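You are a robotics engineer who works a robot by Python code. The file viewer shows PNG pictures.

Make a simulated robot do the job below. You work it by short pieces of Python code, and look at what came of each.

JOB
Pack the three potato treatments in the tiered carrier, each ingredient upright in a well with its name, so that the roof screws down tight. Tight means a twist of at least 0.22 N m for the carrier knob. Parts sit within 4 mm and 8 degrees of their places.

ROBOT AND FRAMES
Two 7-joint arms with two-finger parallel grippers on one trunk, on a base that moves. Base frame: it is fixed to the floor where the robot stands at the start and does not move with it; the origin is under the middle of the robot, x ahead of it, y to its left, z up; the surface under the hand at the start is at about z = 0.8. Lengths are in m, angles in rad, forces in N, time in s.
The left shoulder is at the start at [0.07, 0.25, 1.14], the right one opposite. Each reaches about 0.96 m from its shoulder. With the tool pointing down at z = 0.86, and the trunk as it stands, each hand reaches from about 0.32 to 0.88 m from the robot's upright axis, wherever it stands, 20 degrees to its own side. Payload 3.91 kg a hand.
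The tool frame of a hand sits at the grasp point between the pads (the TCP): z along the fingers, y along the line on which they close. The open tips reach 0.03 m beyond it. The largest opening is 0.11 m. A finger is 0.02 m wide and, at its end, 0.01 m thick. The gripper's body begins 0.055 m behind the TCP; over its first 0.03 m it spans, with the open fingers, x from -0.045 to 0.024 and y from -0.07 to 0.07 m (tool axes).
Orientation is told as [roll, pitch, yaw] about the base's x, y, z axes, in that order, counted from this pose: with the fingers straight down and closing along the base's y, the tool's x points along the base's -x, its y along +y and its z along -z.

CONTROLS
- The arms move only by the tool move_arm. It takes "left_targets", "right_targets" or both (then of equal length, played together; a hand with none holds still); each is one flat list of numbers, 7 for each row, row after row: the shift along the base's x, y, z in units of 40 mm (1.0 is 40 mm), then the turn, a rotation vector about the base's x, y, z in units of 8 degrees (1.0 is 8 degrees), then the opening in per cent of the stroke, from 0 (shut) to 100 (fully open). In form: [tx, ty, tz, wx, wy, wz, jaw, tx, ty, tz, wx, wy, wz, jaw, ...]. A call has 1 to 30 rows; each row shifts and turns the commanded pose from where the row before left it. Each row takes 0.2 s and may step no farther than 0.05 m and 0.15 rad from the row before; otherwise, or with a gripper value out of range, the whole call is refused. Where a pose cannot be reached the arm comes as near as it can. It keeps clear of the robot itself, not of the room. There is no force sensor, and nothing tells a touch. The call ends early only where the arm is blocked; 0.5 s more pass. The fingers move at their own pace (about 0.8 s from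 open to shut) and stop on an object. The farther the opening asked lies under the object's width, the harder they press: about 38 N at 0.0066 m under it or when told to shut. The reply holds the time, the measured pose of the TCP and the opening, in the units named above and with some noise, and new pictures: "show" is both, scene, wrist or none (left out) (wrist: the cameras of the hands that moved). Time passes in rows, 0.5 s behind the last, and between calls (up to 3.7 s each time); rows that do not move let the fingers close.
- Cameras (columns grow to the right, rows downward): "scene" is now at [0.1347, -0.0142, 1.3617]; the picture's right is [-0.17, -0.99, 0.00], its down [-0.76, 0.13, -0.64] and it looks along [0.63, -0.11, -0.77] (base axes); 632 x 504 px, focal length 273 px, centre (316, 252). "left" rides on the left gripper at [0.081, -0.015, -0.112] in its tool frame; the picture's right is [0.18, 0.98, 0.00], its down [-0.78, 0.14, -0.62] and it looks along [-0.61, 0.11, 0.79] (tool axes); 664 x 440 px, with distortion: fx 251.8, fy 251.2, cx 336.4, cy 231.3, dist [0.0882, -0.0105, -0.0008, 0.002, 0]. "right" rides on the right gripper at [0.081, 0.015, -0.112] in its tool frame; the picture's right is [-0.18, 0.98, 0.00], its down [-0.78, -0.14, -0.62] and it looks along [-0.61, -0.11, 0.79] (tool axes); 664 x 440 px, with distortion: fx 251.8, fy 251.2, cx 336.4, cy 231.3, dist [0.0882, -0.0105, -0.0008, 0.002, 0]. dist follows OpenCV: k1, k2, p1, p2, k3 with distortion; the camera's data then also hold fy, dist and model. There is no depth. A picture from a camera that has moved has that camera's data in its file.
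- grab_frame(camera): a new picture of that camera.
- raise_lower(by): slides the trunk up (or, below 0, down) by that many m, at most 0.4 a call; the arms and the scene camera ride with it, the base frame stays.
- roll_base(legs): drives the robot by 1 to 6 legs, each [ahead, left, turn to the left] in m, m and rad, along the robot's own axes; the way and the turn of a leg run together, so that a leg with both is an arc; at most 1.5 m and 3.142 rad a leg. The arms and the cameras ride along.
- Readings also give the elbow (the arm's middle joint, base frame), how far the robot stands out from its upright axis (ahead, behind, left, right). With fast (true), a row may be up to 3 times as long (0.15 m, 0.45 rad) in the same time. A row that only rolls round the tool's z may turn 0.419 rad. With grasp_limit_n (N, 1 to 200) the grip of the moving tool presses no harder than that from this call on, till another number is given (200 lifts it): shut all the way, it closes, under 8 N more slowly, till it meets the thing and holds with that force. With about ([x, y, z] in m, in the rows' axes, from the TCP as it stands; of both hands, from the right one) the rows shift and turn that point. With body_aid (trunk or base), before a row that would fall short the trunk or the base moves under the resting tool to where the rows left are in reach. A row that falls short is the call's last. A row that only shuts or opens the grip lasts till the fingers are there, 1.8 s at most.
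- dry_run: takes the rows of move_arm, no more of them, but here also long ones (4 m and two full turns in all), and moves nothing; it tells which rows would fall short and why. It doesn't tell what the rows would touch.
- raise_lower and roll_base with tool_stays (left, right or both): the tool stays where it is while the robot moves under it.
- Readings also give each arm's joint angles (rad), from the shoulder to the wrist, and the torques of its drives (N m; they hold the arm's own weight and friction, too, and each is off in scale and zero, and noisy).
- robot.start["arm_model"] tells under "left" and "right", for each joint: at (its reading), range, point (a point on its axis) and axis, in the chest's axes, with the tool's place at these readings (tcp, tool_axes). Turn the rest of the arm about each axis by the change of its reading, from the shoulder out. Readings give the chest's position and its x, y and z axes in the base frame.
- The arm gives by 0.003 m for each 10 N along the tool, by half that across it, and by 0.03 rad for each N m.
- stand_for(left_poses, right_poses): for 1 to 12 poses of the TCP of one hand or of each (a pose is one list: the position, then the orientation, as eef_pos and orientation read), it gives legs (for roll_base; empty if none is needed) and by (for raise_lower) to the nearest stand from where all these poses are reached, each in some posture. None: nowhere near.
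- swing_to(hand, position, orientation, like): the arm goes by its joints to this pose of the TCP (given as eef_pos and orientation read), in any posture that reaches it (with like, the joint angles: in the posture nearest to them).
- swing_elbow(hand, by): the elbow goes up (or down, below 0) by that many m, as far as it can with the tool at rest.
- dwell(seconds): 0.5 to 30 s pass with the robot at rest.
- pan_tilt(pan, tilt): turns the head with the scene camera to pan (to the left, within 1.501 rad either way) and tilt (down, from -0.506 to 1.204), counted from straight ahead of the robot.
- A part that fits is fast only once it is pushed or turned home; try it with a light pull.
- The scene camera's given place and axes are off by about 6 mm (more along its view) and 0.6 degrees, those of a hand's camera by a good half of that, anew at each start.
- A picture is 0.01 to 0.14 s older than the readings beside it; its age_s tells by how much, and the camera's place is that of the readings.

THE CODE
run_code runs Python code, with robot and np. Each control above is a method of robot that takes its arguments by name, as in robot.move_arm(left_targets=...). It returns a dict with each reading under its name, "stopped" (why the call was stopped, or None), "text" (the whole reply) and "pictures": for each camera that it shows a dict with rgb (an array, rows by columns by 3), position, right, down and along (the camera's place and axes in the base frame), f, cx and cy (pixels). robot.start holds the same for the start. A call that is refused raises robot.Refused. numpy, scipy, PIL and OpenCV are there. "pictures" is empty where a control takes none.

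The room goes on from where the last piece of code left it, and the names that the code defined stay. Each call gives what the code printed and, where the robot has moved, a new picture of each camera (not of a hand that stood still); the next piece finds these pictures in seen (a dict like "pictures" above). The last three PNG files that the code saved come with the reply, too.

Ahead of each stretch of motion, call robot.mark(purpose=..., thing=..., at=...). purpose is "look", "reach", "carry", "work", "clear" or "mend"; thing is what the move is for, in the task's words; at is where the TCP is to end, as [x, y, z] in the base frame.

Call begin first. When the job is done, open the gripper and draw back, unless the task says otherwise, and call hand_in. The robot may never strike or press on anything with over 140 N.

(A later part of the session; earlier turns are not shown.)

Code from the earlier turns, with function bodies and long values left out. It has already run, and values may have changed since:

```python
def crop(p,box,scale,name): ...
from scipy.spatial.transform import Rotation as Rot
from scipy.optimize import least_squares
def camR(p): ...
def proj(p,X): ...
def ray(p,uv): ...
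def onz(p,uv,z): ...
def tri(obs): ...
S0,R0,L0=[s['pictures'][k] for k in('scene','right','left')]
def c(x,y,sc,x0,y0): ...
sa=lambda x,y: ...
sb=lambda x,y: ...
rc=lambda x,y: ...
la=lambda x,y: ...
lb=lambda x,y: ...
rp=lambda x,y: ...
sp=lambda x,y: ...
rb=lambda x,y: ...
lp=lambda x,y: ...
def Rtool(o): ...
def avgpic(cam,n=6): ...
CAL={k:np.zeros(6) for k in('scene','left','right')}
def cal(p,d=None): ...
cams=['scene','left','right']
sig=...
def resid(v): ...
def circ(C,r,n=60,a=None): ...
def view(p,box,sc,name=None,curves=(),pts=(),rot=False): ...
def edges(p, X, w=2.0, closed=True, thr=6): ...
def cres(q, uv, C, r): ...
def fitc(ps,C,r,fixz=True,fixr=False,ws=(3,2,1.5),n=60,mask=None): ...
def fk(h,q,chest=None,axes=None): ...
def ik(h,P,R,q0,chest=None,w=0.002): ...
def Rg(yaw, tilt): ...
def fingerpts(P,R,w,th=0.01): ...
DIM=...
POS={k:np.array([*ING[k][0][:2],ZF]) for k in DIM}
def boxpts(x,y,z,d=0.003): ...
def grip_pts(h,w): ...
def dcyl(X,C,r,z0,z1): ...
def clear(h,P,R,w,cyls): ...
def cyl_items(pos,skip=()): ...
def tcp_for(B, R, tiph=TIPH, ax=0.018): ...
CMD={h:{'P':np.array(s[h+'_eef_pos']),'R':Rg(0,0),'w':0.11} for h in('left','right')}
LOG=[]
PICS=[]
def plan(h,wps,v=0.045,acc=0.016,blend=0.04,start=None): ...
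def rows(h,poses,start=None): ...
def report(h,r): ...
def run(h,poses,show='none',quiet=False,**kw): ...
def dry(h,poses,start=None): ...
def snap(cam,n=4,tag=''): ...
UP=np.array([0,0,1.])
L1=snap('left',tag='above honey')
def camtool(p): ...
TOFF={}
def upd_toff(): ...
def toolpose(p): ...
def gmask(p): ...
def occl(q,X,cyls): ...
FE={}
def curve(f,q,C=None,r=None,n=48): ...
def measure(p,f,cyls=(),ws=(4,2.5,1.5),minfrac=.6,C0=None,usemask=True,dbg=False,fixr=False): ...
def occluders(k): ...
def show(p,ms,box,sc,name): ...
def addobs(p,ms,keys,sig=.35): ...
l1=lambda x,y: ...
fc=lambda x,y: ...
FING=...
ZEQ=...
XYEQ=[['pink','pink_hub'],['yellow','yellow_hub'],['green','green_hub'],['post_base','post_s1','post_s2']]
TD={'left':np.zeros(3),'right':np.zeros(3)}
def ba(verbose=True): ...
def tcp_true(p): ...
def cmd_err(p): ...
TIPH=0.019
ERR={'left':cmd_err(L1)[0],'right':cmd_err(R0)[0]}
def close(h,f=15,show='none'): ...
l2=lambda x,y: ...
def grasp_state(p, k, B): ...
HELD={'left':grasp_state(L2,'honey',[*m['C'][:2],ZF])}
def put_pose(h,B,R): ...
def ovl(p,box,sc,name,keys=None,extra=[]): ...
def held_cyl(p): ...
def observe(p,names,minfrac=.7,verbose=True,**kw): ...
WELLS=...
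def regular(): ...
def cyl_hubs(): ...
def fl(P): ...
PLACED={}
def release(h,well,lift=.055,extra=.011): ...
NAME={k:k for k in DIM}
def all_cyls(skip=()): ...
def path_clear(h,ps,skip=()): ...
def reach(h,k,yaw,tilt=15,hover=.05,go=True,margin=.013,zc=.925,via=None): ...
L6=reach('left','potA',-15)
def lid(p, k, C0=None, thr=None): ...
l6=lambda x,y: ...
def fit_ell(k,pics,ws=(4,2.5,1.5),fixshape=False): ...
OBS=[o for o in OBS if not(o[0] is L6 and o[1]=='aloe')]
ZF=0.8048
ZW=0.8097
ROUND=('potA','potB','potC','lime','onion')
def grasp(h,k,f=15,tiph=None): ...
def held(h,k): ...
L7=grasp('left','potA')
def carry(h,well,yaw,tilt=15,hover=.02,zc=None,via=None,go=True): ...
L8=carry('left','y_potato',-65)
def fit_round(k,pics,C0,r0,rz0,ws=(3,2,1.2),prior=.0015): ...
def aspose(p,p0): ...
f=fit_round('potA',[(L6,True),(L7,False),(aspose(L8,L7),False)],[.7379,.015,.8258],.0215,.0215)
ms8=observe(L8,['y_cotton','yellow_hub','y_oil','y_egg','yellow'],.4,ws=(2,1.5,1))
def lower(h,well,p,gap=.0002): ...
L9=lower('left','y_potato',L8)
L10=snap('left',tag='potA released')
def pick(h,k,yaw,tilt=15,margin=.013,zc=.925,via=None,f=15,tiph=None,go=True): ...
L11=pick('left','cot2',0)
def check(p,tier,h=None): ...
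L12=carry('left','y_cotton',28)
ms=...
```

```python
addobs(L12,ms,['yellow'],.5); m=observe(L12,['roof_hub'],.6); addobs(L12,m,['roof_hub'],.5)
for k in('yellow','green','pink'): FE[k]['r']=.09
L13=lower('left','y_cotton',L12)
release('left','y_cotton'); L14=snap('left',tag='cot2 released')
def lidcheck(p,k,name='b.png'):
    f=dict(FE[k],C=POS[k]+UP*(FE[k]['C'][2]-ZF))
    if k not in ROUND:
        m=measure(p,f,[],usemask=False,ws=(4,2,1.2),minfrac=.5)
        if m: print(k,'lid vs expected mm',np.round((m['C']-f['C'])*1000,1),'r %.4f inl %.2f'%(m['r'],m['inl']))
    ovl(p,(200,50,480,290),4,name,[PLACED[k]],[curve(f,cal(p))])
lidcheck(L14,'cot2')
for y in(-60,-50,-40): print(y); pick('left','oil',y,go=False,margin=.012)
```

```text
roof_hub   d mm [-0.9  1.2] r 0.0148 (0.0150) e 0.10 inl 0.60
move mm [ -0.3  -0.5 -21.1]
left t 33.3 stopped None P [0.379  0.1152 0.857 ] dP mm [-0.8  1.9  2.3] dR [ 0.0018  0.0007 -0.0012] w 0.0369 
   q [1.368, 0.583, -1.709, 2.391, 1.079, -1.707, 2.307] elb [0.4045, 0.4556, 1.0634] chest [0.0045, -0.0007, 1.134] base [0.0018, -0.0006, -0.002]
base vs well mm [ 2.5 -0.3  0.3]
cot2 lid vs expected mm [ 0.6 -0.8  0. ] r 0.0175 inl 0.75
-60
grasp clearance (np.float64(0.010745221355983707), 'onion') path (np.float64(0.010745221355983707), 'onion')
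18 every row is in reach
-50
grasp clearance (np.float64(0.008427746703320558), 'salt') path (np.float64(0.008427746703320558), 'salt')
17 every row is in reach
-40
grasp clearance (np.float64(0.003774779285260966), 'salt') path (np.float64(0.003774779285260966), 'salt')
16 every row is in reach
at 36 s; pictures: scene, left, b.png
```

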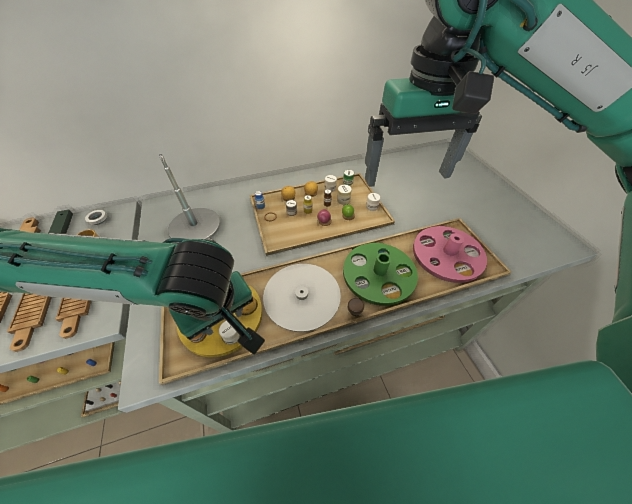

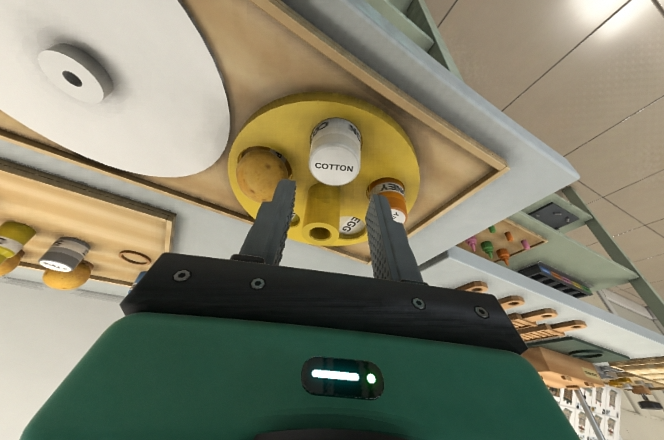

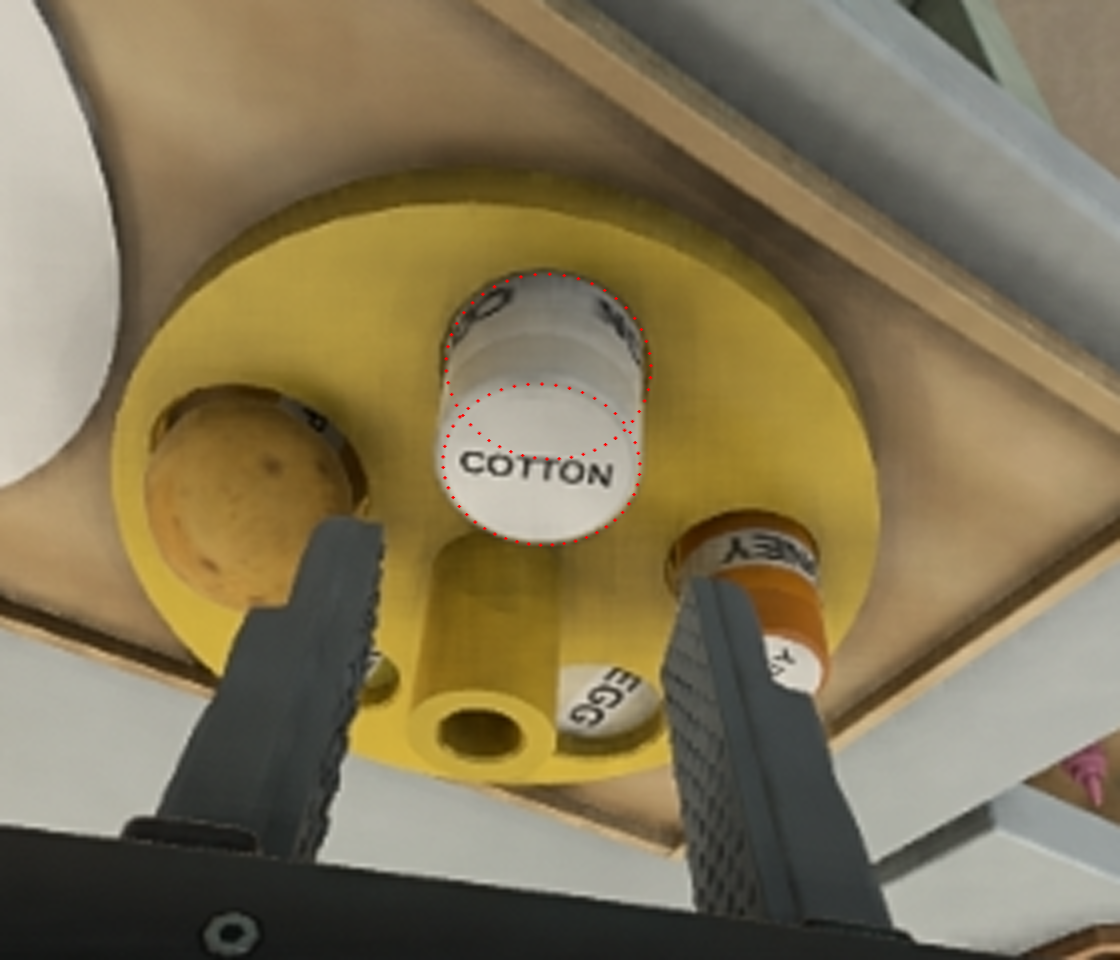

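```python
for p in PICS:
    if p['cam']!='left': continue
    e=cmd_err(p); rd=p['read']; er=np.array(rd['left_eef_pos'])-p['cmd']['left']['P']
    m=measure(p,FE['yellow'],[],ws=(3,1.5,1),minfrac=.35,fixr=False)
    print('%-18s'%p['tag'],'cam',np.round(e[0]*1000,1),'read',np.round(er*1000,1),'rim',None if m is None else (np.round((m['C']-FE['yellow']['C'])[:2]*1000,1),round(m['r'],4)),p['age_s'])
_=ovl(L13,(200,100,460,290),5,'a.png',['yellow','y_cotton','y_potato','y_honey'])
```

```text
start              cam [-1.4  1.6  1.2] read [0. 0. 0.] rim (array([0.1, 0.1]), np.float64(0.0902)) 0.024
above honey        cam [-2.6  1.8  1.2] read [-1.6  1.9  0.8] rim None 0.032
honey held         cam [-2.9  2.   2.1] read [-3.   1.5  2.4] rim None 0.049
honey over well    cam [-2.3  1.   1. ] read [-1.8  0.4  0.6] rim (array([0.1, 0. ]), np.float64(0.0898)) 0.026
honey in well      cam [-2.9  1.6  1.4] read [-2.8  2.1  2. ] rim (array([-0.3,  0.4]), np.float64(0.0895)) 0.045
honey released     cam [-3.6  2.4  1.8] read [-2.9  2.   2.1] rim (array([-0. , -0.2]), np.float64(0.0898)) 0.033
above potA         cam [-1.5  0.2  2.3] read [-2.2  0.2  3. ] rim None 0.027
potA held          cam [-1.7  0.6  1.7] read [-2.6  1.5  0.5] rim None 0.05
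potA over well     cam [-2.   1.5  1.9] read [-1.4  1.1  2.1] rim (array([0.6, 0.2]), np.float64(0.0897)) 0.027
potA in well       cam [-2.1  1.2  2.1] read [-1.1  1.8  1. ] rim (array([ 0.4, -0.4]), np.float64(0.0902)) 0.03
potA released      cam [-4.3  0.5  1.5] read [-2.6  1.2  0.9] rim (array([-1.1, -1. ]), np.float64(0.0899)) 0.035
cot2 held          cam [-2.2  1.8  0.8] read [-1.8  1.2 -0.9] rim None 0.049
cot2 over well     cam [-1.9  2.2  2.1] read [-0.6  1.   2.3] rim (array([-0.3,  0.5]), np.float64(0.0897)) 0.027
cot2 in well       cam [0.6 1.9 2.1] read [-0.8  1.9  2.3] rim (array([ 1.4, -0.6]), np.float64(0.0897)) 0.046
cot2 released      cam [-2.1  1.8  0.9] read [-1.5  0.6  0.4] rim (array([ 0.1, -0.6]), np.float64(0.0899)) 0.036
at 36 s; pictures: a.png
```

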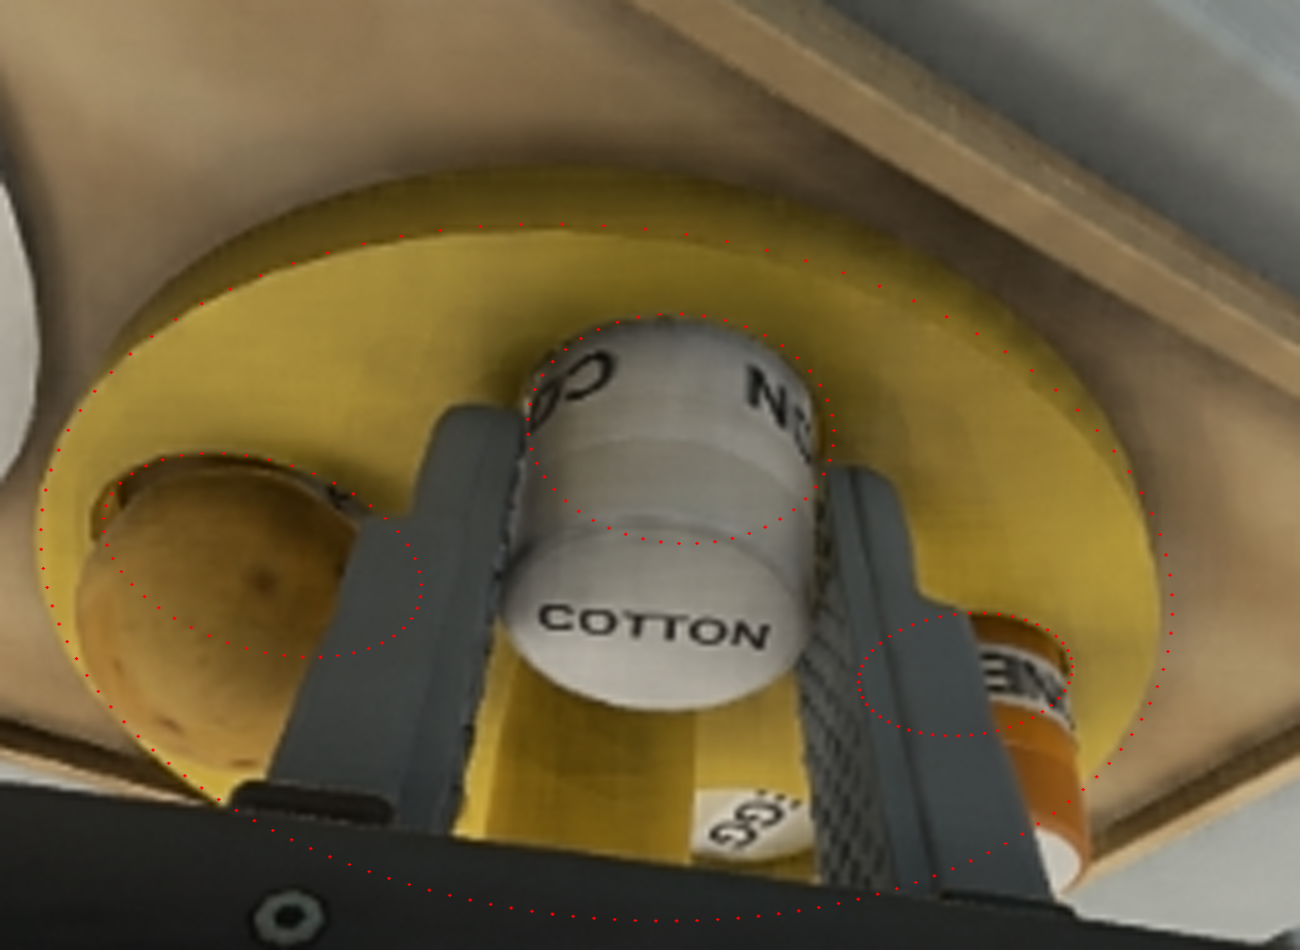

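```python
EM={}
def upd_toff():
    for p in PICS:
        if 'raw' not in p: p['raw']=(np.array(p['position']),camR(p))
    for h in('left','right'):
        ps=[p for p in PICS if p['cam']==h and p['read'] is not None]
        Rts=[Rtool(p['read'][h+'_orientation']) for p in ps]
        t=np.mean([Rt.T@(p['raw'][0]-p['read'][h+'_eef_pos']) for p,Rt in zip(ps,Rts)],0); Rc=Rot.from_matrix([Rt.T@p['raw'][1] for p,Rt in zip(ps,Rts)]).mean().as_matrix()
        TOFF[h]=(t,Rc)
        EM[h]=np.median([np.array(rd[h+'_eef_pos'])-c_['P'] for hh,c_,rd in LOG if hh==h] or [np.zeros(3)],0)
        for p,Rt in zip(ps,Rts):
            R=Rot.from_matrix([Rt,p['raw'][1]@Rc.T]).mean().as_matrix(); Pc=p['raw'][0]-R@t; Pr=np.array(p['read'][h+'_eef_pos']); Pm=p['cmd'][h]['P']+EM[h]
            P=(Pc+Pr)/2; wc=.25 if np.linalg.norm(P-Pm)<.003 and sum(l[0]==h for l in LOG)>3 else 0
            P=P*(1-wc)+Pm*wc
            p['position']=P+R@t; p['right'],p['down'],p['along']=(R@Rc).T
def snap(cam,n=4,tag=''):
    p=avgpic(cam,n); p['tag']=tag; p['cmd']={h:dict(CMD[h]) for h in CMD}; p['read']=LOG[-1][2] if LOG else None; PICS.append(p); upd_toff(); return p
import inspect
upd_toff(); print(TOFF['left'][0],EM)
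PN=np.array([.00035,.00035,.00035,.001,.001,.001])
def ba(verbose=False):
    upd_toff()
    nm=sorted({o[1] for o in OBS}); ps=[]
    for o in OBS:
        if not any(o[0] is p for p in ps): ps.append(o[0])
    ni={k:i for i,k in enumerate(nm)}
    byp=[[o for o in OBS if o[0] is p] for p in ps]; X0=np.array([FE[k]['C'] for k in nm])
    idx=[np.array([ni[o[1]] for o in b]) for b in byp]; uvs=[np.array([o[2] for o in b]) for b in byp]; sg=[np.array([o[3] for o in b])[:,None] for b in byp]
    nr={h:sum(p['cam']==h for p in PICS) for h in TD}; fp=[(p,sx,uv,*toolpose(p)) for p,sx,uv in FING]
    n=len(ps); cache={}
    def f(v):
        D={k:v[6*i:6*i+6] for i,k in enumerate(cams)}; T={'left':v[18:21],'right':v[21:24]}; G=v[24:27]; E=v[27:27+6*n].reshape(-1,6); X=v[27+6*n:].reshape(-1,3); r=[]
        for i,p in enumerate(ps):
            d=D[p['cam']]+E[i]; key=(i,d.tobytes(),X[idx[i]].tobytes())
            if key not in cache: cache[key]=((proj(cal(p,d),X[idx[i]])-uvs[i])/sg[i]).ravel()
            r.append(cache[key])
        key=v[:27].tobytes()
        if key not in cache:
            cache[key]=np.concatenate([(proj(cal(p,D[p['cam']]),Rt@(np.array([sx[0]*(.01+G[0]),sx[1]*(p['read'][p['cam']+'_gripper_width']/2+G[1]),.03+G[2]])+T[p['cam']])+P)[0]-uv)/1.0 for p,sx,uv,P,Rt in fp])
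        r.append(cache[key])
        r+=[D[k]/sig[k] for k in cams]+[T[h]/(.0008/np.sqrt(nr[h])+.0003) for h in T]+[G/.0006,(E/PN).ravel(),((X-X0)/.02).ravel()]
        for g in ZEQ:
            z=X[[ni[k] for k in g if k in ni],2]; r.append((z-z.mean())/.0003 if len(z) else [])
        for g in XYEQ:
            z=X[[ni[k] for k in g if k in ni],:2]; r.append(((z-z.mean(0))/.0002).ravel() if len(z) else [])
        return np.concatenate(r)
    v0=np.r_[np.concatenate([CAL[k] for k in cams]),TD['left'],TD['right'],np.zeros(3+6*n),X0.ravel()]
    o=least_squares(f,v0,loss='soft_l1',f_scale=1.5,x_scale=.001,max_nfev=20); v=o.x
    sd=np.sqrt(np.diag(np.linalg.inv(o.jac.T@o.jac)))
    for i,k in enumerate(cams): CAL[k]=v[6*i:6*i+6]; print(k,CAL[k],'sd',sd[6*i:6*i+6])
    TD['left'],TD['right']=v[18:21],v[21:24]; print('tool shift',TD,'finger',v[24:27],'rms %.2f'%np.sqrt(np.mean(o.fun**2)))
    X=v[27+6*n:].reshape(-1,3); SD=sd[27+6*n:].reshape(-1,3)
    for k,x,d in zip(nm,X,SD):
        FE[k]['C']=x.copy(); FE[k]['sd']=d
        if verbose is True or (verbose and k in verbose): print('%-10s'%k,x,np.round(d*1000,1))
    print('outliers',[(p['tag'],k,np.round(proj(cal(p),FE[k]['C'])[0]-uv,1)) for p,k,uv,s_ in OBS if np.linalg.norm(proj(cal(p),FE[k]['C'])[0]-uv)>2.5])
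    for p in PICS: p.pop('gm',None)
    for k in POS:
        if k not in PLACED: POS[k][:2]=FE[k]['C'][:2]
m=observe(L11,['egg'],.6,ws=(3,2,1.2)); addobs(L11,m,['egg'],.5); OBS.append((L11,'tray_nl',(583.5,63),1.2))
m=observe(L7,['cot2','salt','iodine'],.6,ws=(3,2,1.2)); 
for k,uv in dict(cot2=(163,154),salt=(230,235)).items():
    m=lid(L7,k,onz(cal(L7),uv,FE[k]['C'][2])); print(k,m['C']-FE[k]['C'],m['r'],m['inl']); OBS.append((L7,k,m['uv'],.5))
m=observe(L14,['roof_hub','yellow','yellow_hub'],.55,ws=(3,2,1.2)); addobs(L14,m,list(m),.5)
ba(['oil','yellow','salt','post_s1','roof_hub']); regular()
ERR['left']=EM['left']+Rg(0,15)@TD['left']; print(ERR)
L15=pick('left','oil',-55,margin=.012)
```

```text
[ 0.0816 -0.0146 -0.1138] {'left': array([-0.0018,  0.0013,  0.0015]), 'right': array([0., 0., 0.])}
  cot2       d mm [-0.4  0.7] r 0.0187 (0.0180) e 0.16 inl 0.94
  salt       d mm [-0.5  0.9] r 0.0140 (0.0136) e 0.07 inl 0.73
  iodine     d mm [-0.9  1.1] r 0.0086 (0.0083) e 0.09 inl 1.00
cot2 [-0.0004  0.0007  0.    ] 0.018696484047090563 0.9375
salt [-0.0005  0.0009  0.    ] 0.014028291836243892 0.7291666666666666
  roof_hub   d mm [ 0.5 -0.7] r 0.0149 (0.0150) e 0.07 inl 0.90
  yellow     d mm [ 0.6 -0.9] r 0.0901 (0.0900) e 0.08 inl 0.62
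  yellow_hub d mm [ 0.5 -1. ] r 0.0165 (0.0165) e 0.08 inl 0.71
scene [ 0.0018 -0.0006 -0.011  -0.0043  0.      0.0009] sd [0.0019 0.0018 0.0013 0.0025 0.0027 0.0018]
left [ 0.0021 -0.0033 -0.0028  0.0005  0.0032 -0.0044] sd [0.0005 0.0008 0.0007 0.0019 0.0018 0.0015]
right [ 0.0029  0.0029  0.0027 -0.0015 -0.0025  0.0021] sd [0.0011 0.0012 0.0011 0.0025 0.0023 0.0019]
tool shift {'left': array([ 0.0001,  0.0001, -0.0001]), 'right': array([ 0.0003, -0.0004,  0.0003])} finger [-0.0002  0.001  -0.0001] rms 0.39
oil        [ 0.7443 -0.0991  0.8573] [0.9 0.8 1.2]
post_s1    [0.7392 0.2334 0.8729] [1.6 1.2 1.8]
roof_hub   [ 0.4577 -0.0395  0.8214] [0.5 0.4 1. ]
salt       [ 0.7459 -0.0502  0.8412] [1.  0.7 1.2]
yellow     [0.4364 0.1441 0.8188] [0.4 0.4 0.9]
outliers [('above honey', 'tray_nl', array([1. , 2.5]))]
green [ 0.4862 -0.2377  0.8187] rho 0.0589 phase -172.1 [0.]
pink [ 0.5147 -0.4362  0.8187] rho 0.0595 phase -171.8 [0.8 0.9 0.2]
yellow [0.4364 0.1441 0.8188] rho 0.0591 phase -81.6 [0.1 0.3 0.3 0.4 0.4]
{'left': array([-0.0019,  0.0015,  0.0016]), 'right': array([-0.0006, -0.0004, -0.0006])}
grasp clearance (np.float64(0.010719396477080461), 'onion') path (np.float64(0.010719396477080456), 'onion')
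17 every row is in reach
left t 41.1 stopped None P [ 0.7416 -0.094   0.8536] dP mm [-1.9  2.8  2.4] dR [0.0003 0.0061 0.0046] w 0.0258 
   q [1.417, -0.017, -1.552, 0.876, 1.457, -1.227, -0.063] elb [0.4652, 0.2235, 1.0731] chest [0.0052, -0.0019, 1.1335] base [0.0018, -0.0006, -0.002]
err (array([-0.0017,  0.0029,  0.0016]), array([-0.0016,  0.0061,  0.0039]))
in hand d mm [-0.3  2.1  0. ] r 0.0090 inl 0.94
tool y offset mm -0.1
at 41 s; pictures: scene, left, a.png
```

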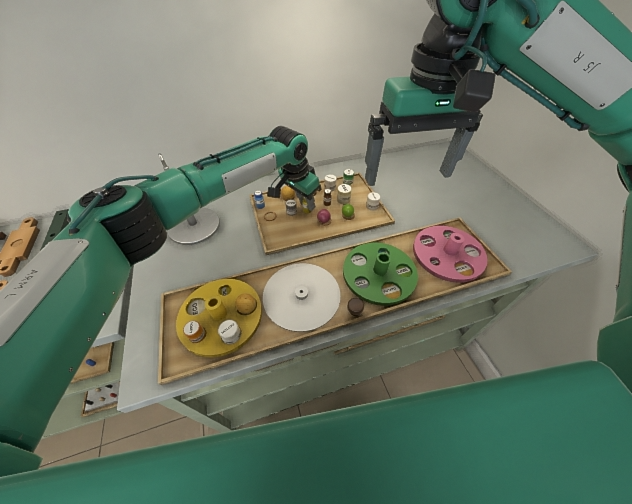

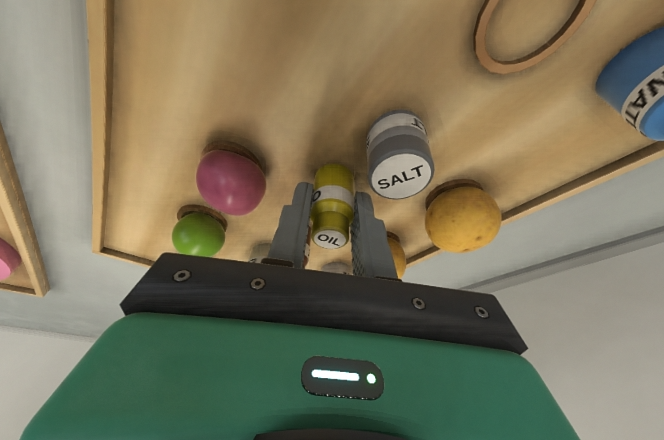

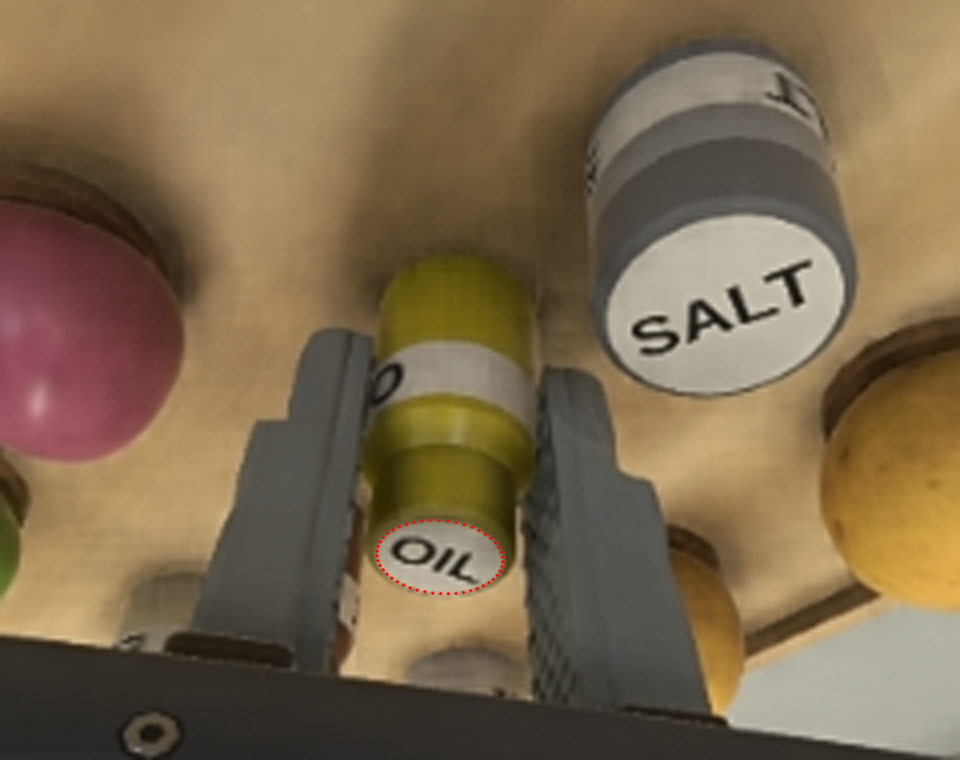

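```python
m=lid(L15,'salt'); print(m['C']-FE['salt']['C'],m['r'],m['inl']); OBS.append((L15,'salt',m['uv'],.5))
Pt,Rt=tcp_true(L15); B=Pt+Rt@HELD['left']['b']; print(B,FE['oil']['C'])
_=view(L15,(290,145,380,260),9,'a.png',[circ(B+UP*.001,.013,40),circ(B+UP*.034,.013,40)])
for k in('potB','lime','onion'):
    r0={'potB':(.0218,.0213),'lime':(.0183,.0196),'onion':(.0197,.02)}[k]
    f=fit_round(k,[(p,True) for p in(L1,L6,L7,L11,L15,S0)],FE[k]['C'],*r0); FE[k].update(f); POS[k][:2]=f['C'][:2]
ovl(L15,(150,100,520,280),4,'b.png',['potB','lime','onion','salt']); _=ovl(L11,(0,100,280,300),5,'c.png',['lime','onion','egg'])
```

```text
[-0.0011  0.0008  0.    ] 0.014008881074935737 1.0
[ 0.7439 -0.0971  0.8048] [ 0.7443 -0.0991  0.8573]
potB [ 0.8152 -0.0476  0.8252] r 0.0222 rz 0.0217 views 4 e 0.30
lime [ 0.7042 -0.2108  0.8231] r 0.0182 rz 0.0194 views 5 e 0.27
onion [ 0.6948 -0.1376  0.8216] r 0.0197 rz 0.0203 views 6 e 0.37
at 41 s; pictures: a.png, b.png, c.png
```

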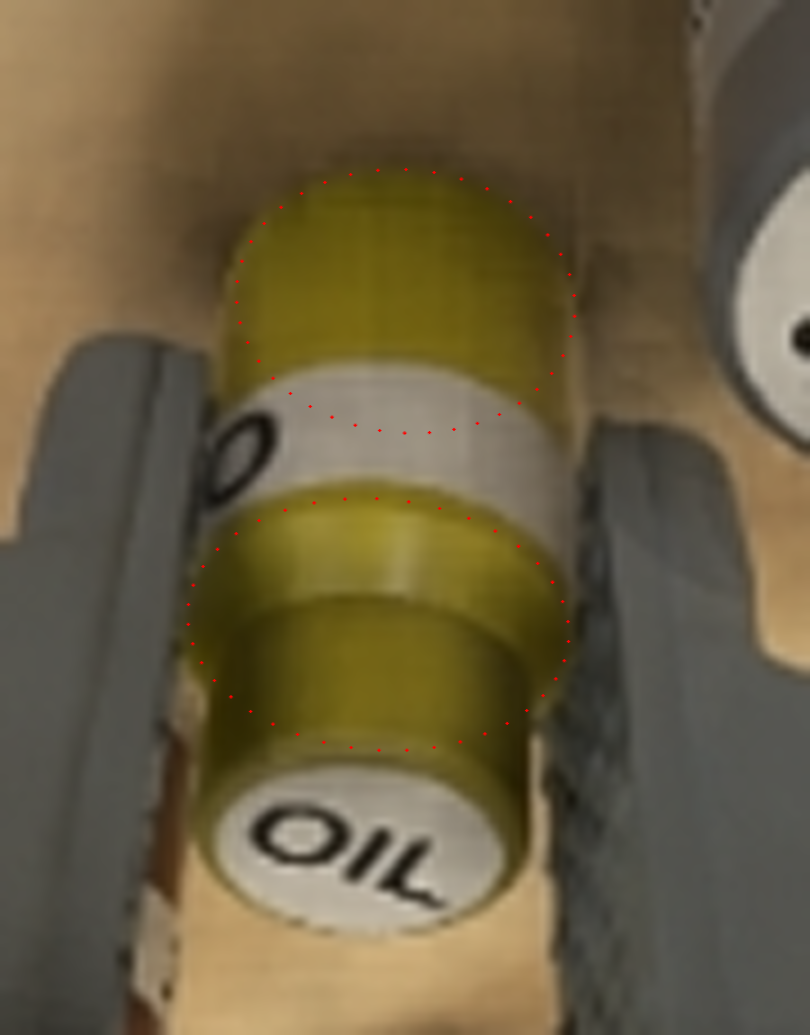

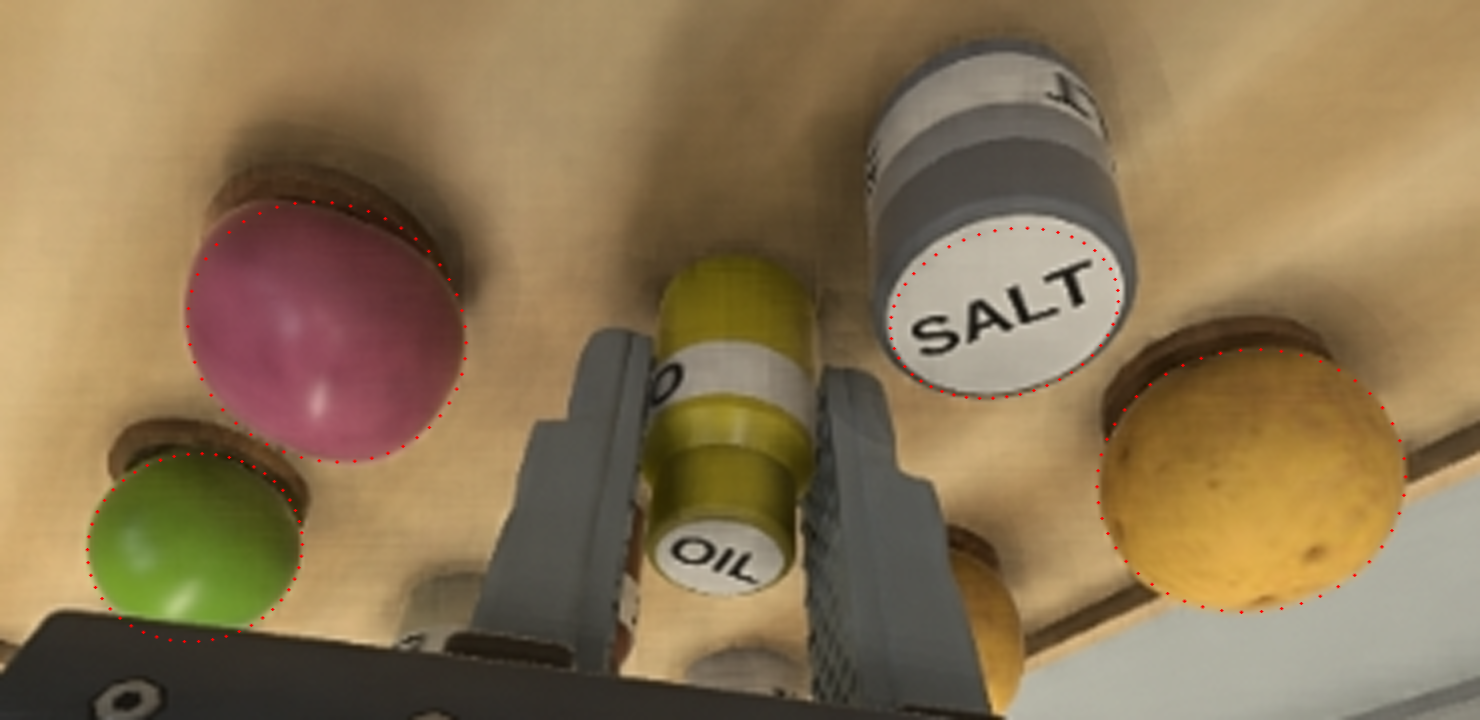

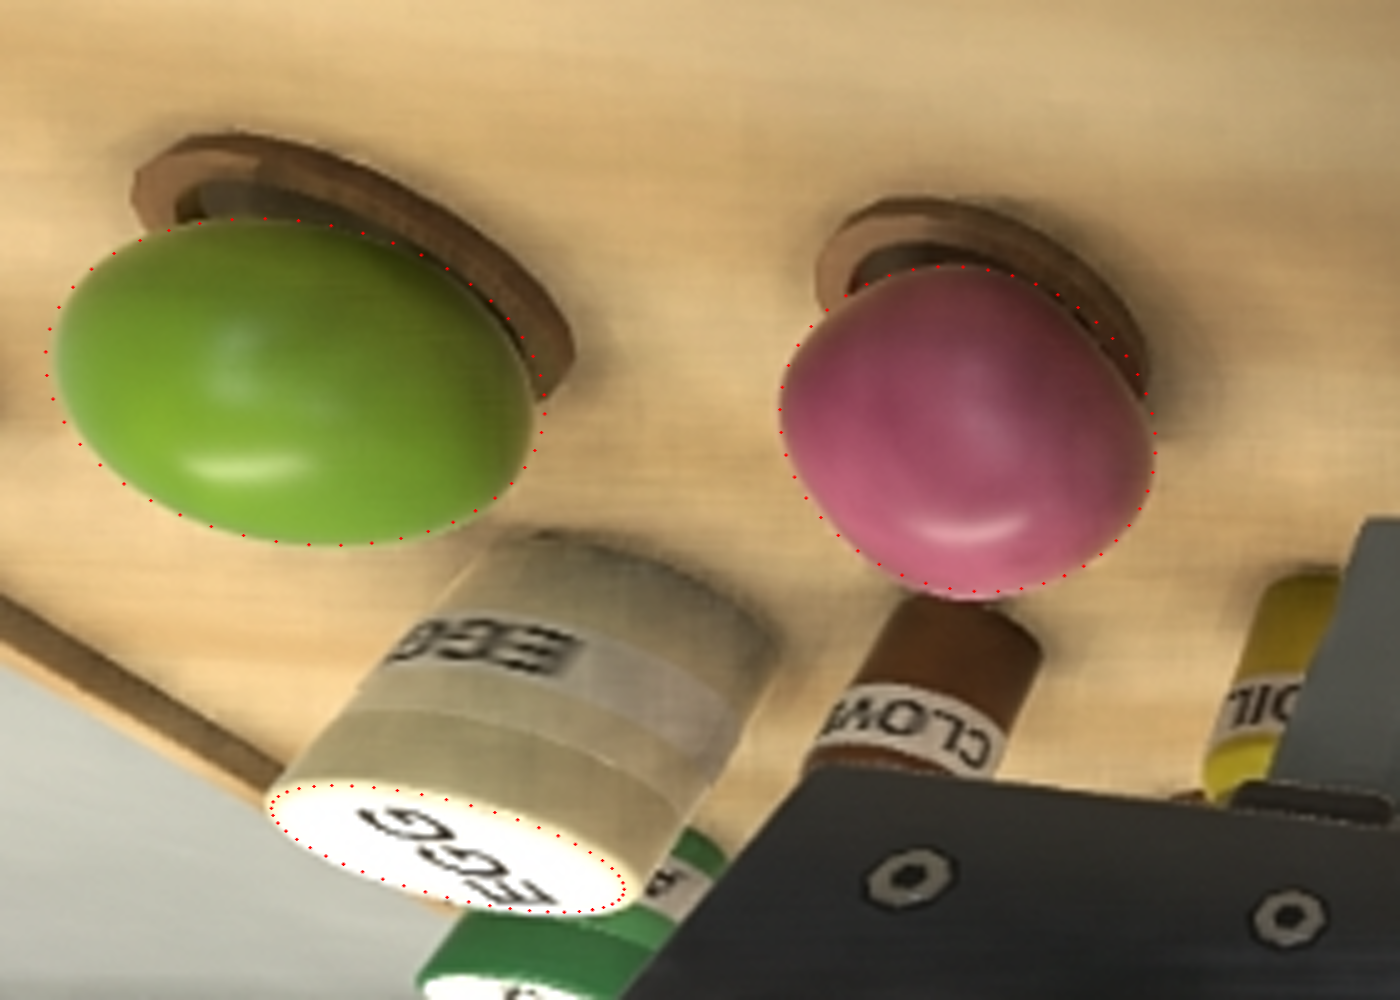

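```python
ERR['left']=EM['left'].copy()
L16=carry('left','y_oil',-15)
if L16: ms=check(L16,'yellow')
```

```text
put clearance (np.float64(0.012367499001792138), 'potA') load on way 0.0203 hand on way (np.float64(0.014909434385855038), 'salt')
14 every row is in reach
left t 45.0 stopped None P [0.4906 0.1348 0.8758] dP mm [-1.9  1.2  0.2] dR [-0.0022 -0.0007  0.0023] w 0.0258 
   q [1.426, 0.759, -1.637, 2.187, 1.14, -1.396, 1.211] elb [0.3705, 0.5123, 1.0919] chest [0.0038, 0.0001, 1.1364] base [0.0018, -0.0006, -0.002]
err (array([-0.0017,  0.0014,  0.0005]), array([-0.0028, -0.0005,  0.0022]))
  yellow_hub d mm [-0.5 -0.1] r 0.0164 (0.0165) e 0.15 inl 0.50
  y_egg      d mm [-0.7  0.4] r 0.0226 (0.0226) e 0.21 inl 0.67
at 45 s; pictures: scene, left, a.png
```

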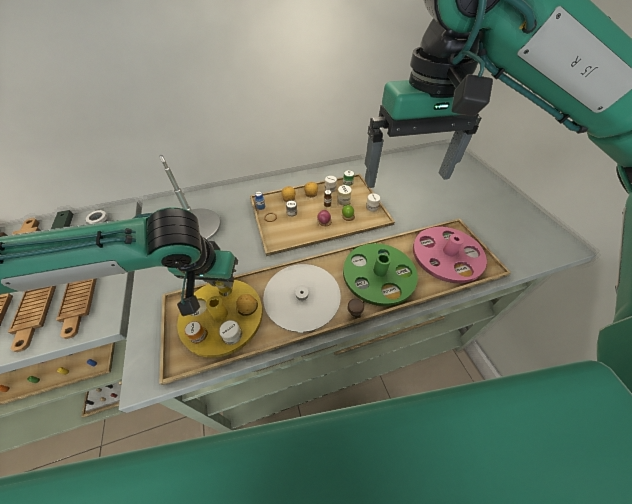

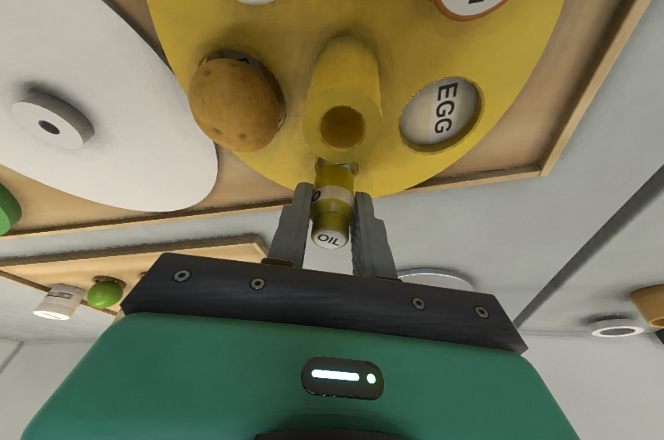

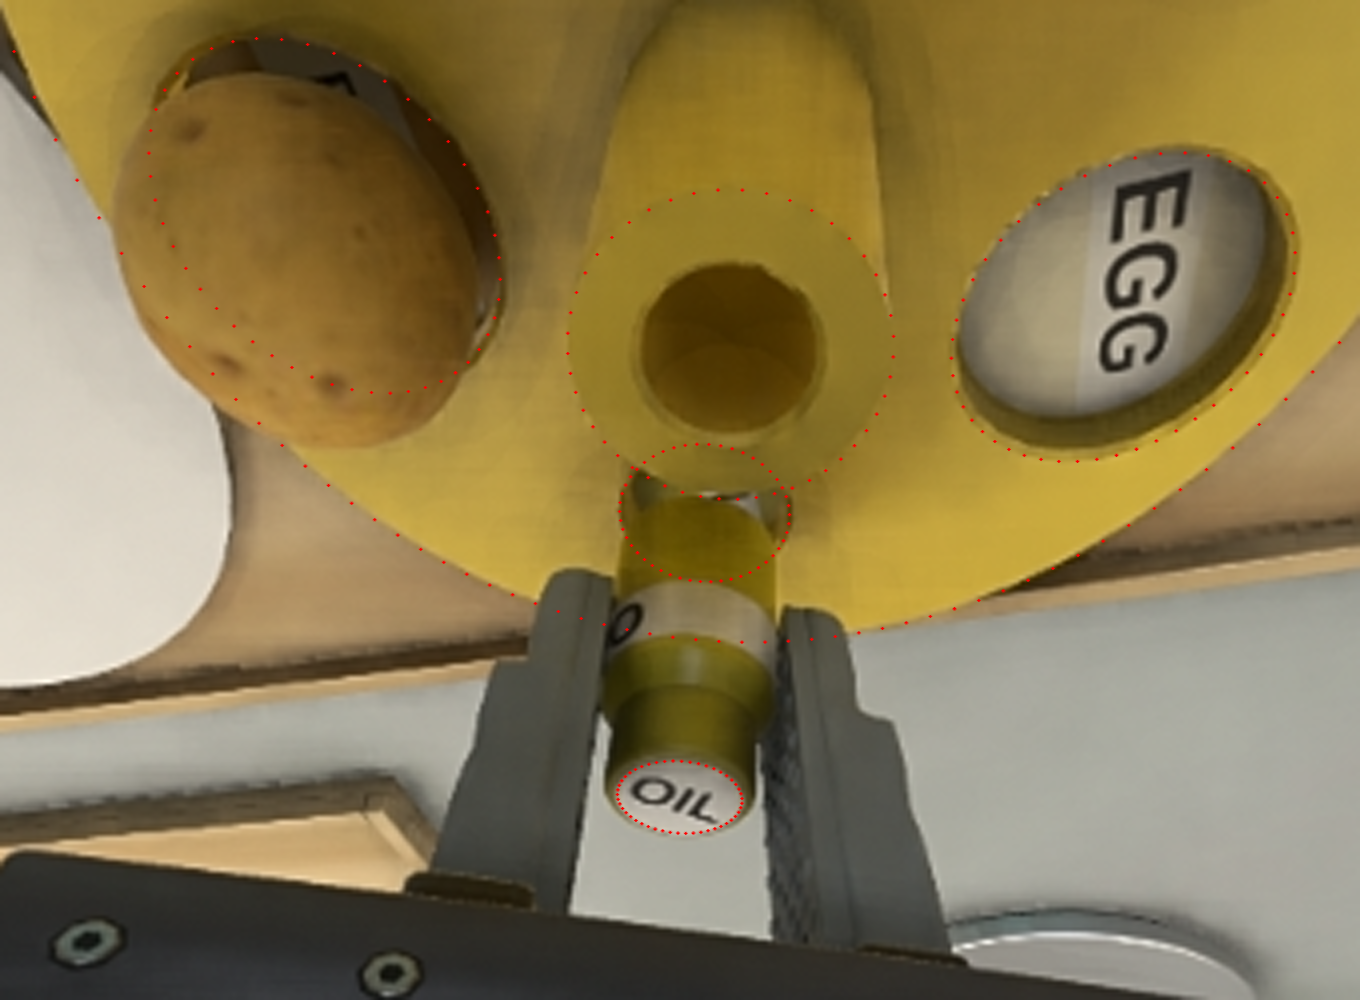

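```python
L17=lower('left','y_oil',L16)
release('left','y_oil'); L18=snap('left',tag='oil released'); lidcheck(L18,'oil')
m=observe(L16,['roof_hub'],.6); addobs(L16,m,['roof_hub'],.5); addobs(L16,ms,['yellow_hub'],.7)
for y in(-15,0,20,40,60): print(y); reach('right','lime',y,tilt=5,go=False,zc=.94)
```

```text
move mm [ -0.1   0.2 -18.3]
left t 46.0 stopped None P [0.4911 0.1343 0.8583] dP mm [-1.3  0.5  1. ] dR [-0.0007  0.001   0.0025] w 0.0258 
   q [1.412, 0.754, -1.672, 2.175, 1.105, -1.368, 1.218] elb [0.3705, 0.5089, 1.0864] chest [0.0029, 0.0003, 1.1355] base [0.0018, -0.0006, -0.002]
base vs well mm [-0.1 -0.5  0.4]
oil lid vs expected mm [-1.5 -1.   0. ] r 0.0089 inl 1.00
  roof_hub   d mm [0.1 1.7] r 0.0148 (0.0150) e 0.01 inl 0.75
-15
grasp clearance (np.float64(0.013782885434831686), 'onion') path (np.float64(0.031187919108156555), 'lime')
11 every row is in reach
0
grasp clearance (np.float64(0.01455896209659349), 'onion') path (np.float64(0.03118791910815655), 'lime')
11 every row is in reach
20
grasp clearance (np.float64(0.014579250435554032), 'onion') path (np.float64(0.031187919108156544), 'lime')
11 every row is in reach
40
grasp clearance (np.float64(0.01875632280359898), 'onion') path (np.float64(0.031187919108156548), 'lime')
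11 right hand would fall short: row 9, 10 (row 9: joint 7 at its end (1 is at the shoulder); short by 0.014 m and 0.035 rad; another posture of the arm reaches the last pose; with body_aid the robot looks for a place from which the rows are in reach)
60
grasp clearance (np.float64(0.009417229877304947), 'egg') path (np.float64(0.027622544267966283), 'egg')
12 right hand would fall short: row 8, 9, 10, 11 (row 8: joint 7 at its end (1 is at the shoulder); short by 0.017 m and 0.052 rad; another posture of the arm reaches the last pose; with body_aid the robot looks for a place from which the rows are in reach)
at 48 s; pictures: scene, left, b.png
```

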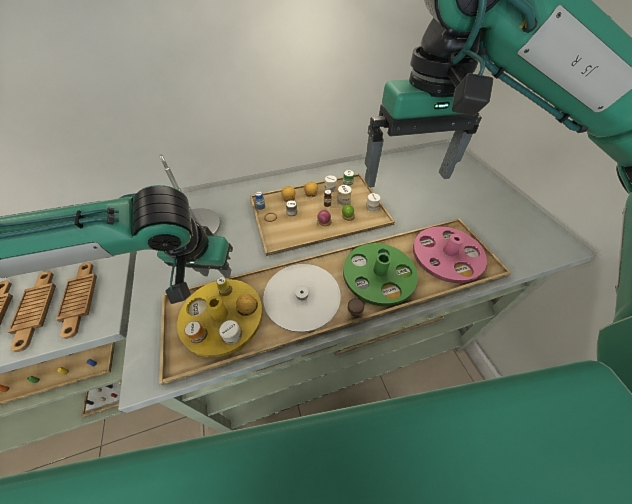

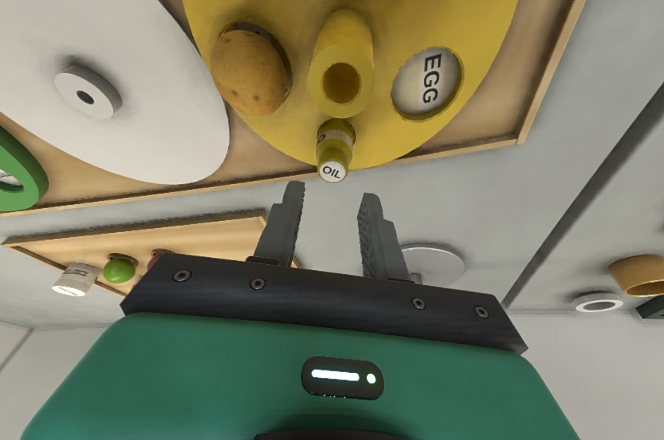

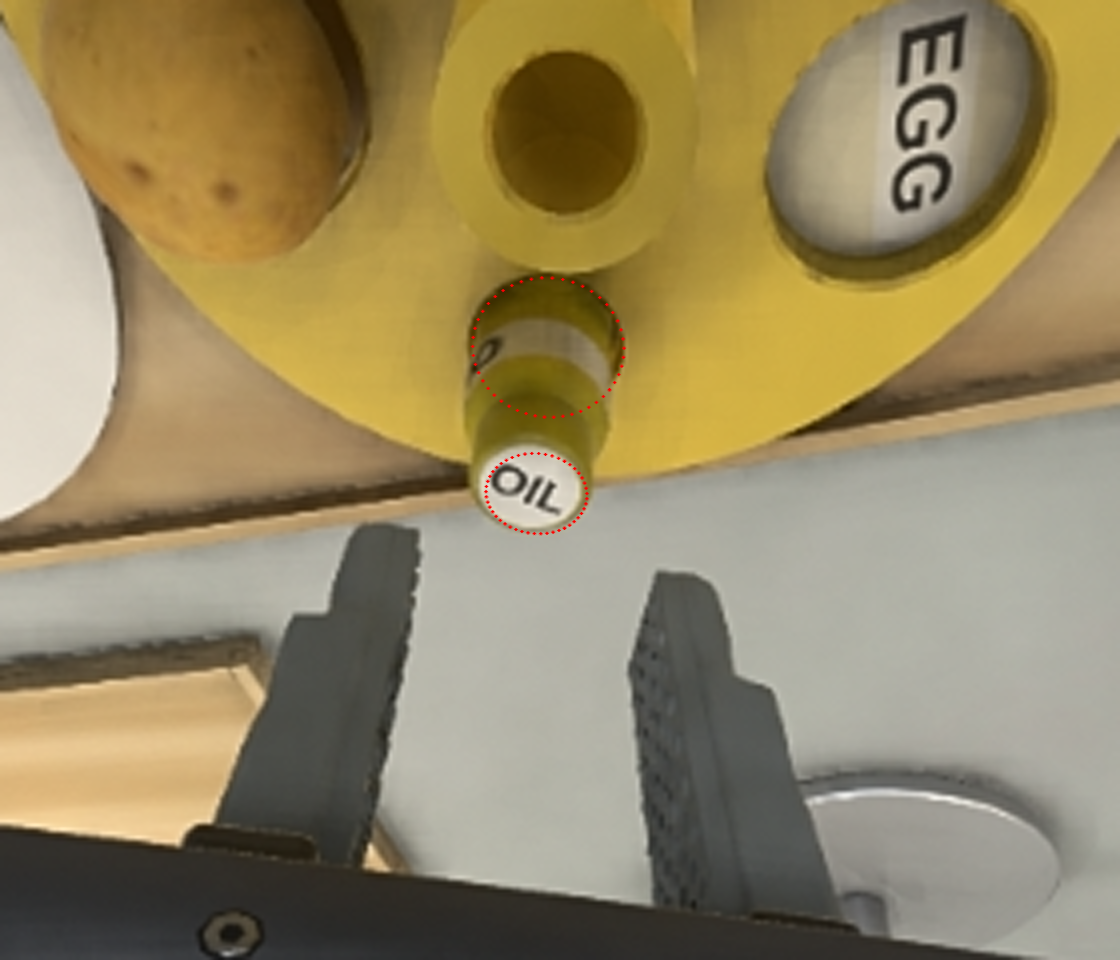

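```python
ERR['right']=np.zeros(3)
R1=reach('right','lime',-45,tilt=5,zc=.94,hover=.055)
if R1: _=ovl(R1,(0,0,664,320),2.3,'a.png',[k for k in FE if k not in PLACED])
```

```text
grasp clearance (np.float64(0.02200869362083797), 'egg') path (np.float64(0.03604123643858727), 'lime')
11 every row is in reach
right t 50.9 stopped None P [ 0.7027 -0.2111  0.9093] dP mm [-0.4 -1.4  0.6] dR [-0.0026  0.0016  0.0011] w 0.0493 
   q [1.501, 0.578, -1.555, 1.379, -1.714, 1.538, -1.552] elb [0.413, -0.4521, 1.1156] chest [0.005, 0.0014, 1.1388] base [0.0018, -0.0006, -0.002]
err (array([-0.0007, -0.0015,  0.0008]), array([-0.0023,  0.0017,  0.0009]))
at 51 s; pictures: scene, right, a.png
```

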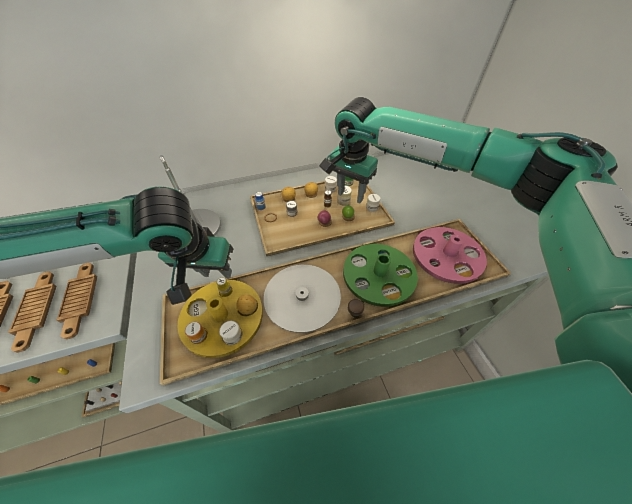

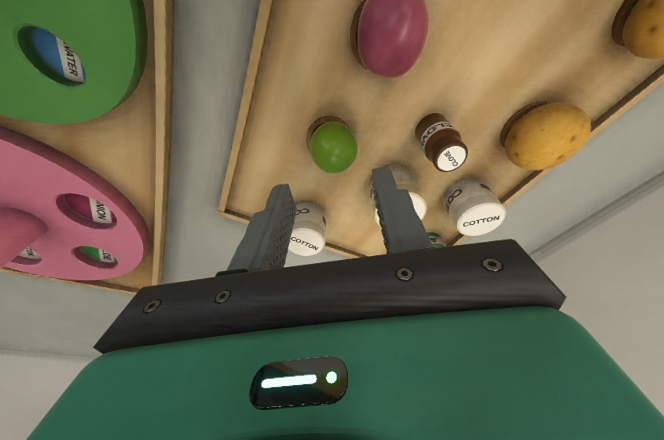

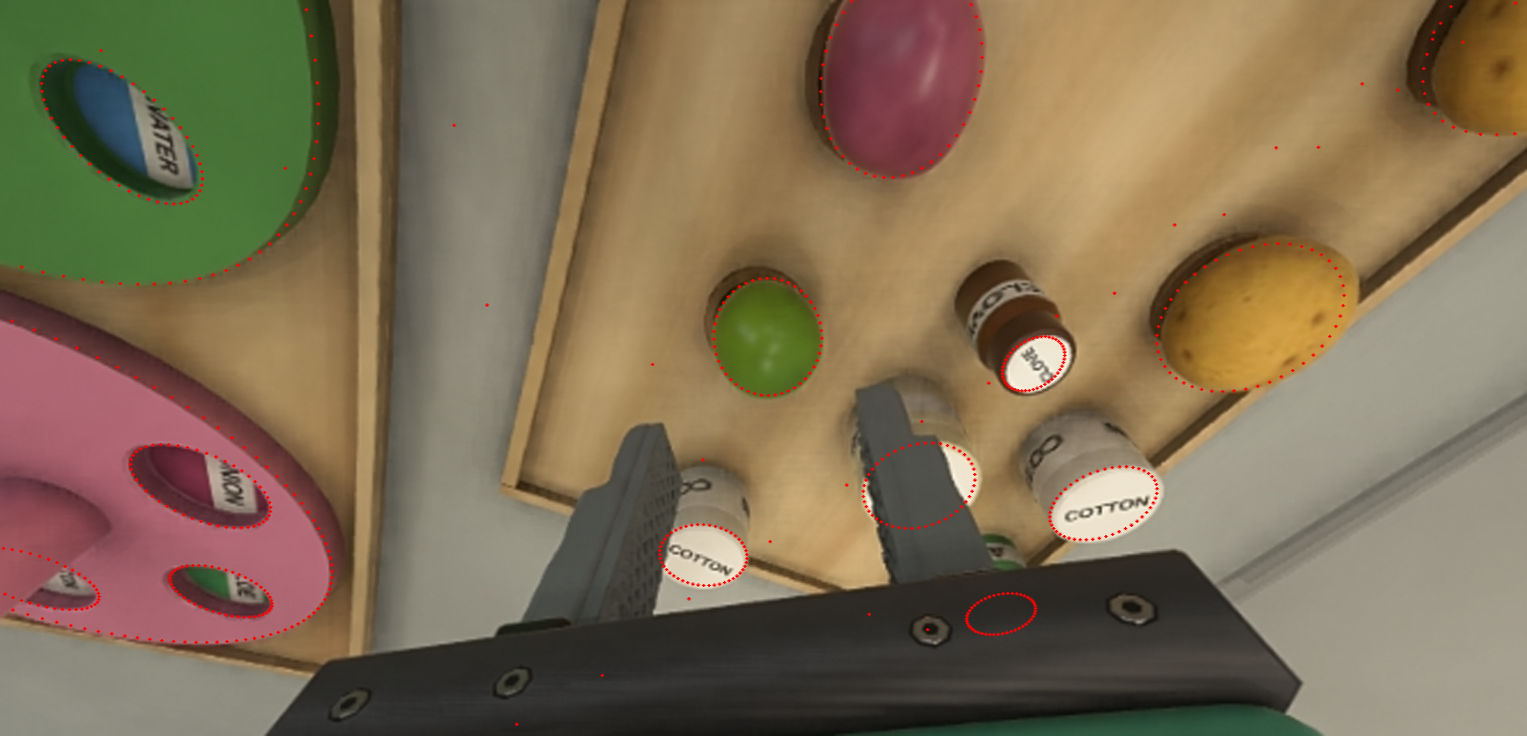

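```python
for k in('cot1','cot3','iodine'):
    m=lid(R1,k); print(k,np.round((m['C']-FE[k]['C'])*1000,1),round(m['r'],4),m['inl']); OBS.append((R1,k,m['uv'],.5))
m=observe(R1,['p_onion','p_aloe','g_water'],.7,ws=(3,1.5,1)); addobs(R1,m,list(m),.9)
OBS.append((R1,'tray_nr',(501/2.3,489/2.3),1.2))
FING+=[(R1,(1,-1),(662/2.3,424/2.3)),(R1,(-1,-1),(680/2.3,470/2.3)),(R1,(1,1),(857/2.3,390/2.3))]
ba(['cot1','cot3','iodine','green','pink','egg','aloe','water']); regular()
for k,r0 in {'potB':(.0218,.0213),'potC':(.0218,.0213),'lime':(.0183,.0196),'onion':(.0197,.02)}.items():
    f=fit_round(k,[(p,True) for p in(L1,L6,L7,L11,L15,S0,R1)],FE[k]['C'],*r0,ws=(4,2,1.2)); FE[k].update(f); POS[k][:2]=f['C'][:2]
ERR['right']=cmd_err(R1)[0]; print(ERR)
R2=grasp('right','lime',tiph=.012)
```

```text
Traceback (most recent call last):
  File "code38", line 3, in <module>
    m=lid(R1,k); print(k,np.round((m['C']-FE[k]['C'])*1000,1),round(m['r'],4),m['inl']); OBS.append((R1,k,m['uv'],.5))
                                   ~^^^^^
TypeError: 'NoneType' object is not subscriptable
at 51 s; pictures: none, as the robot has not moved
```

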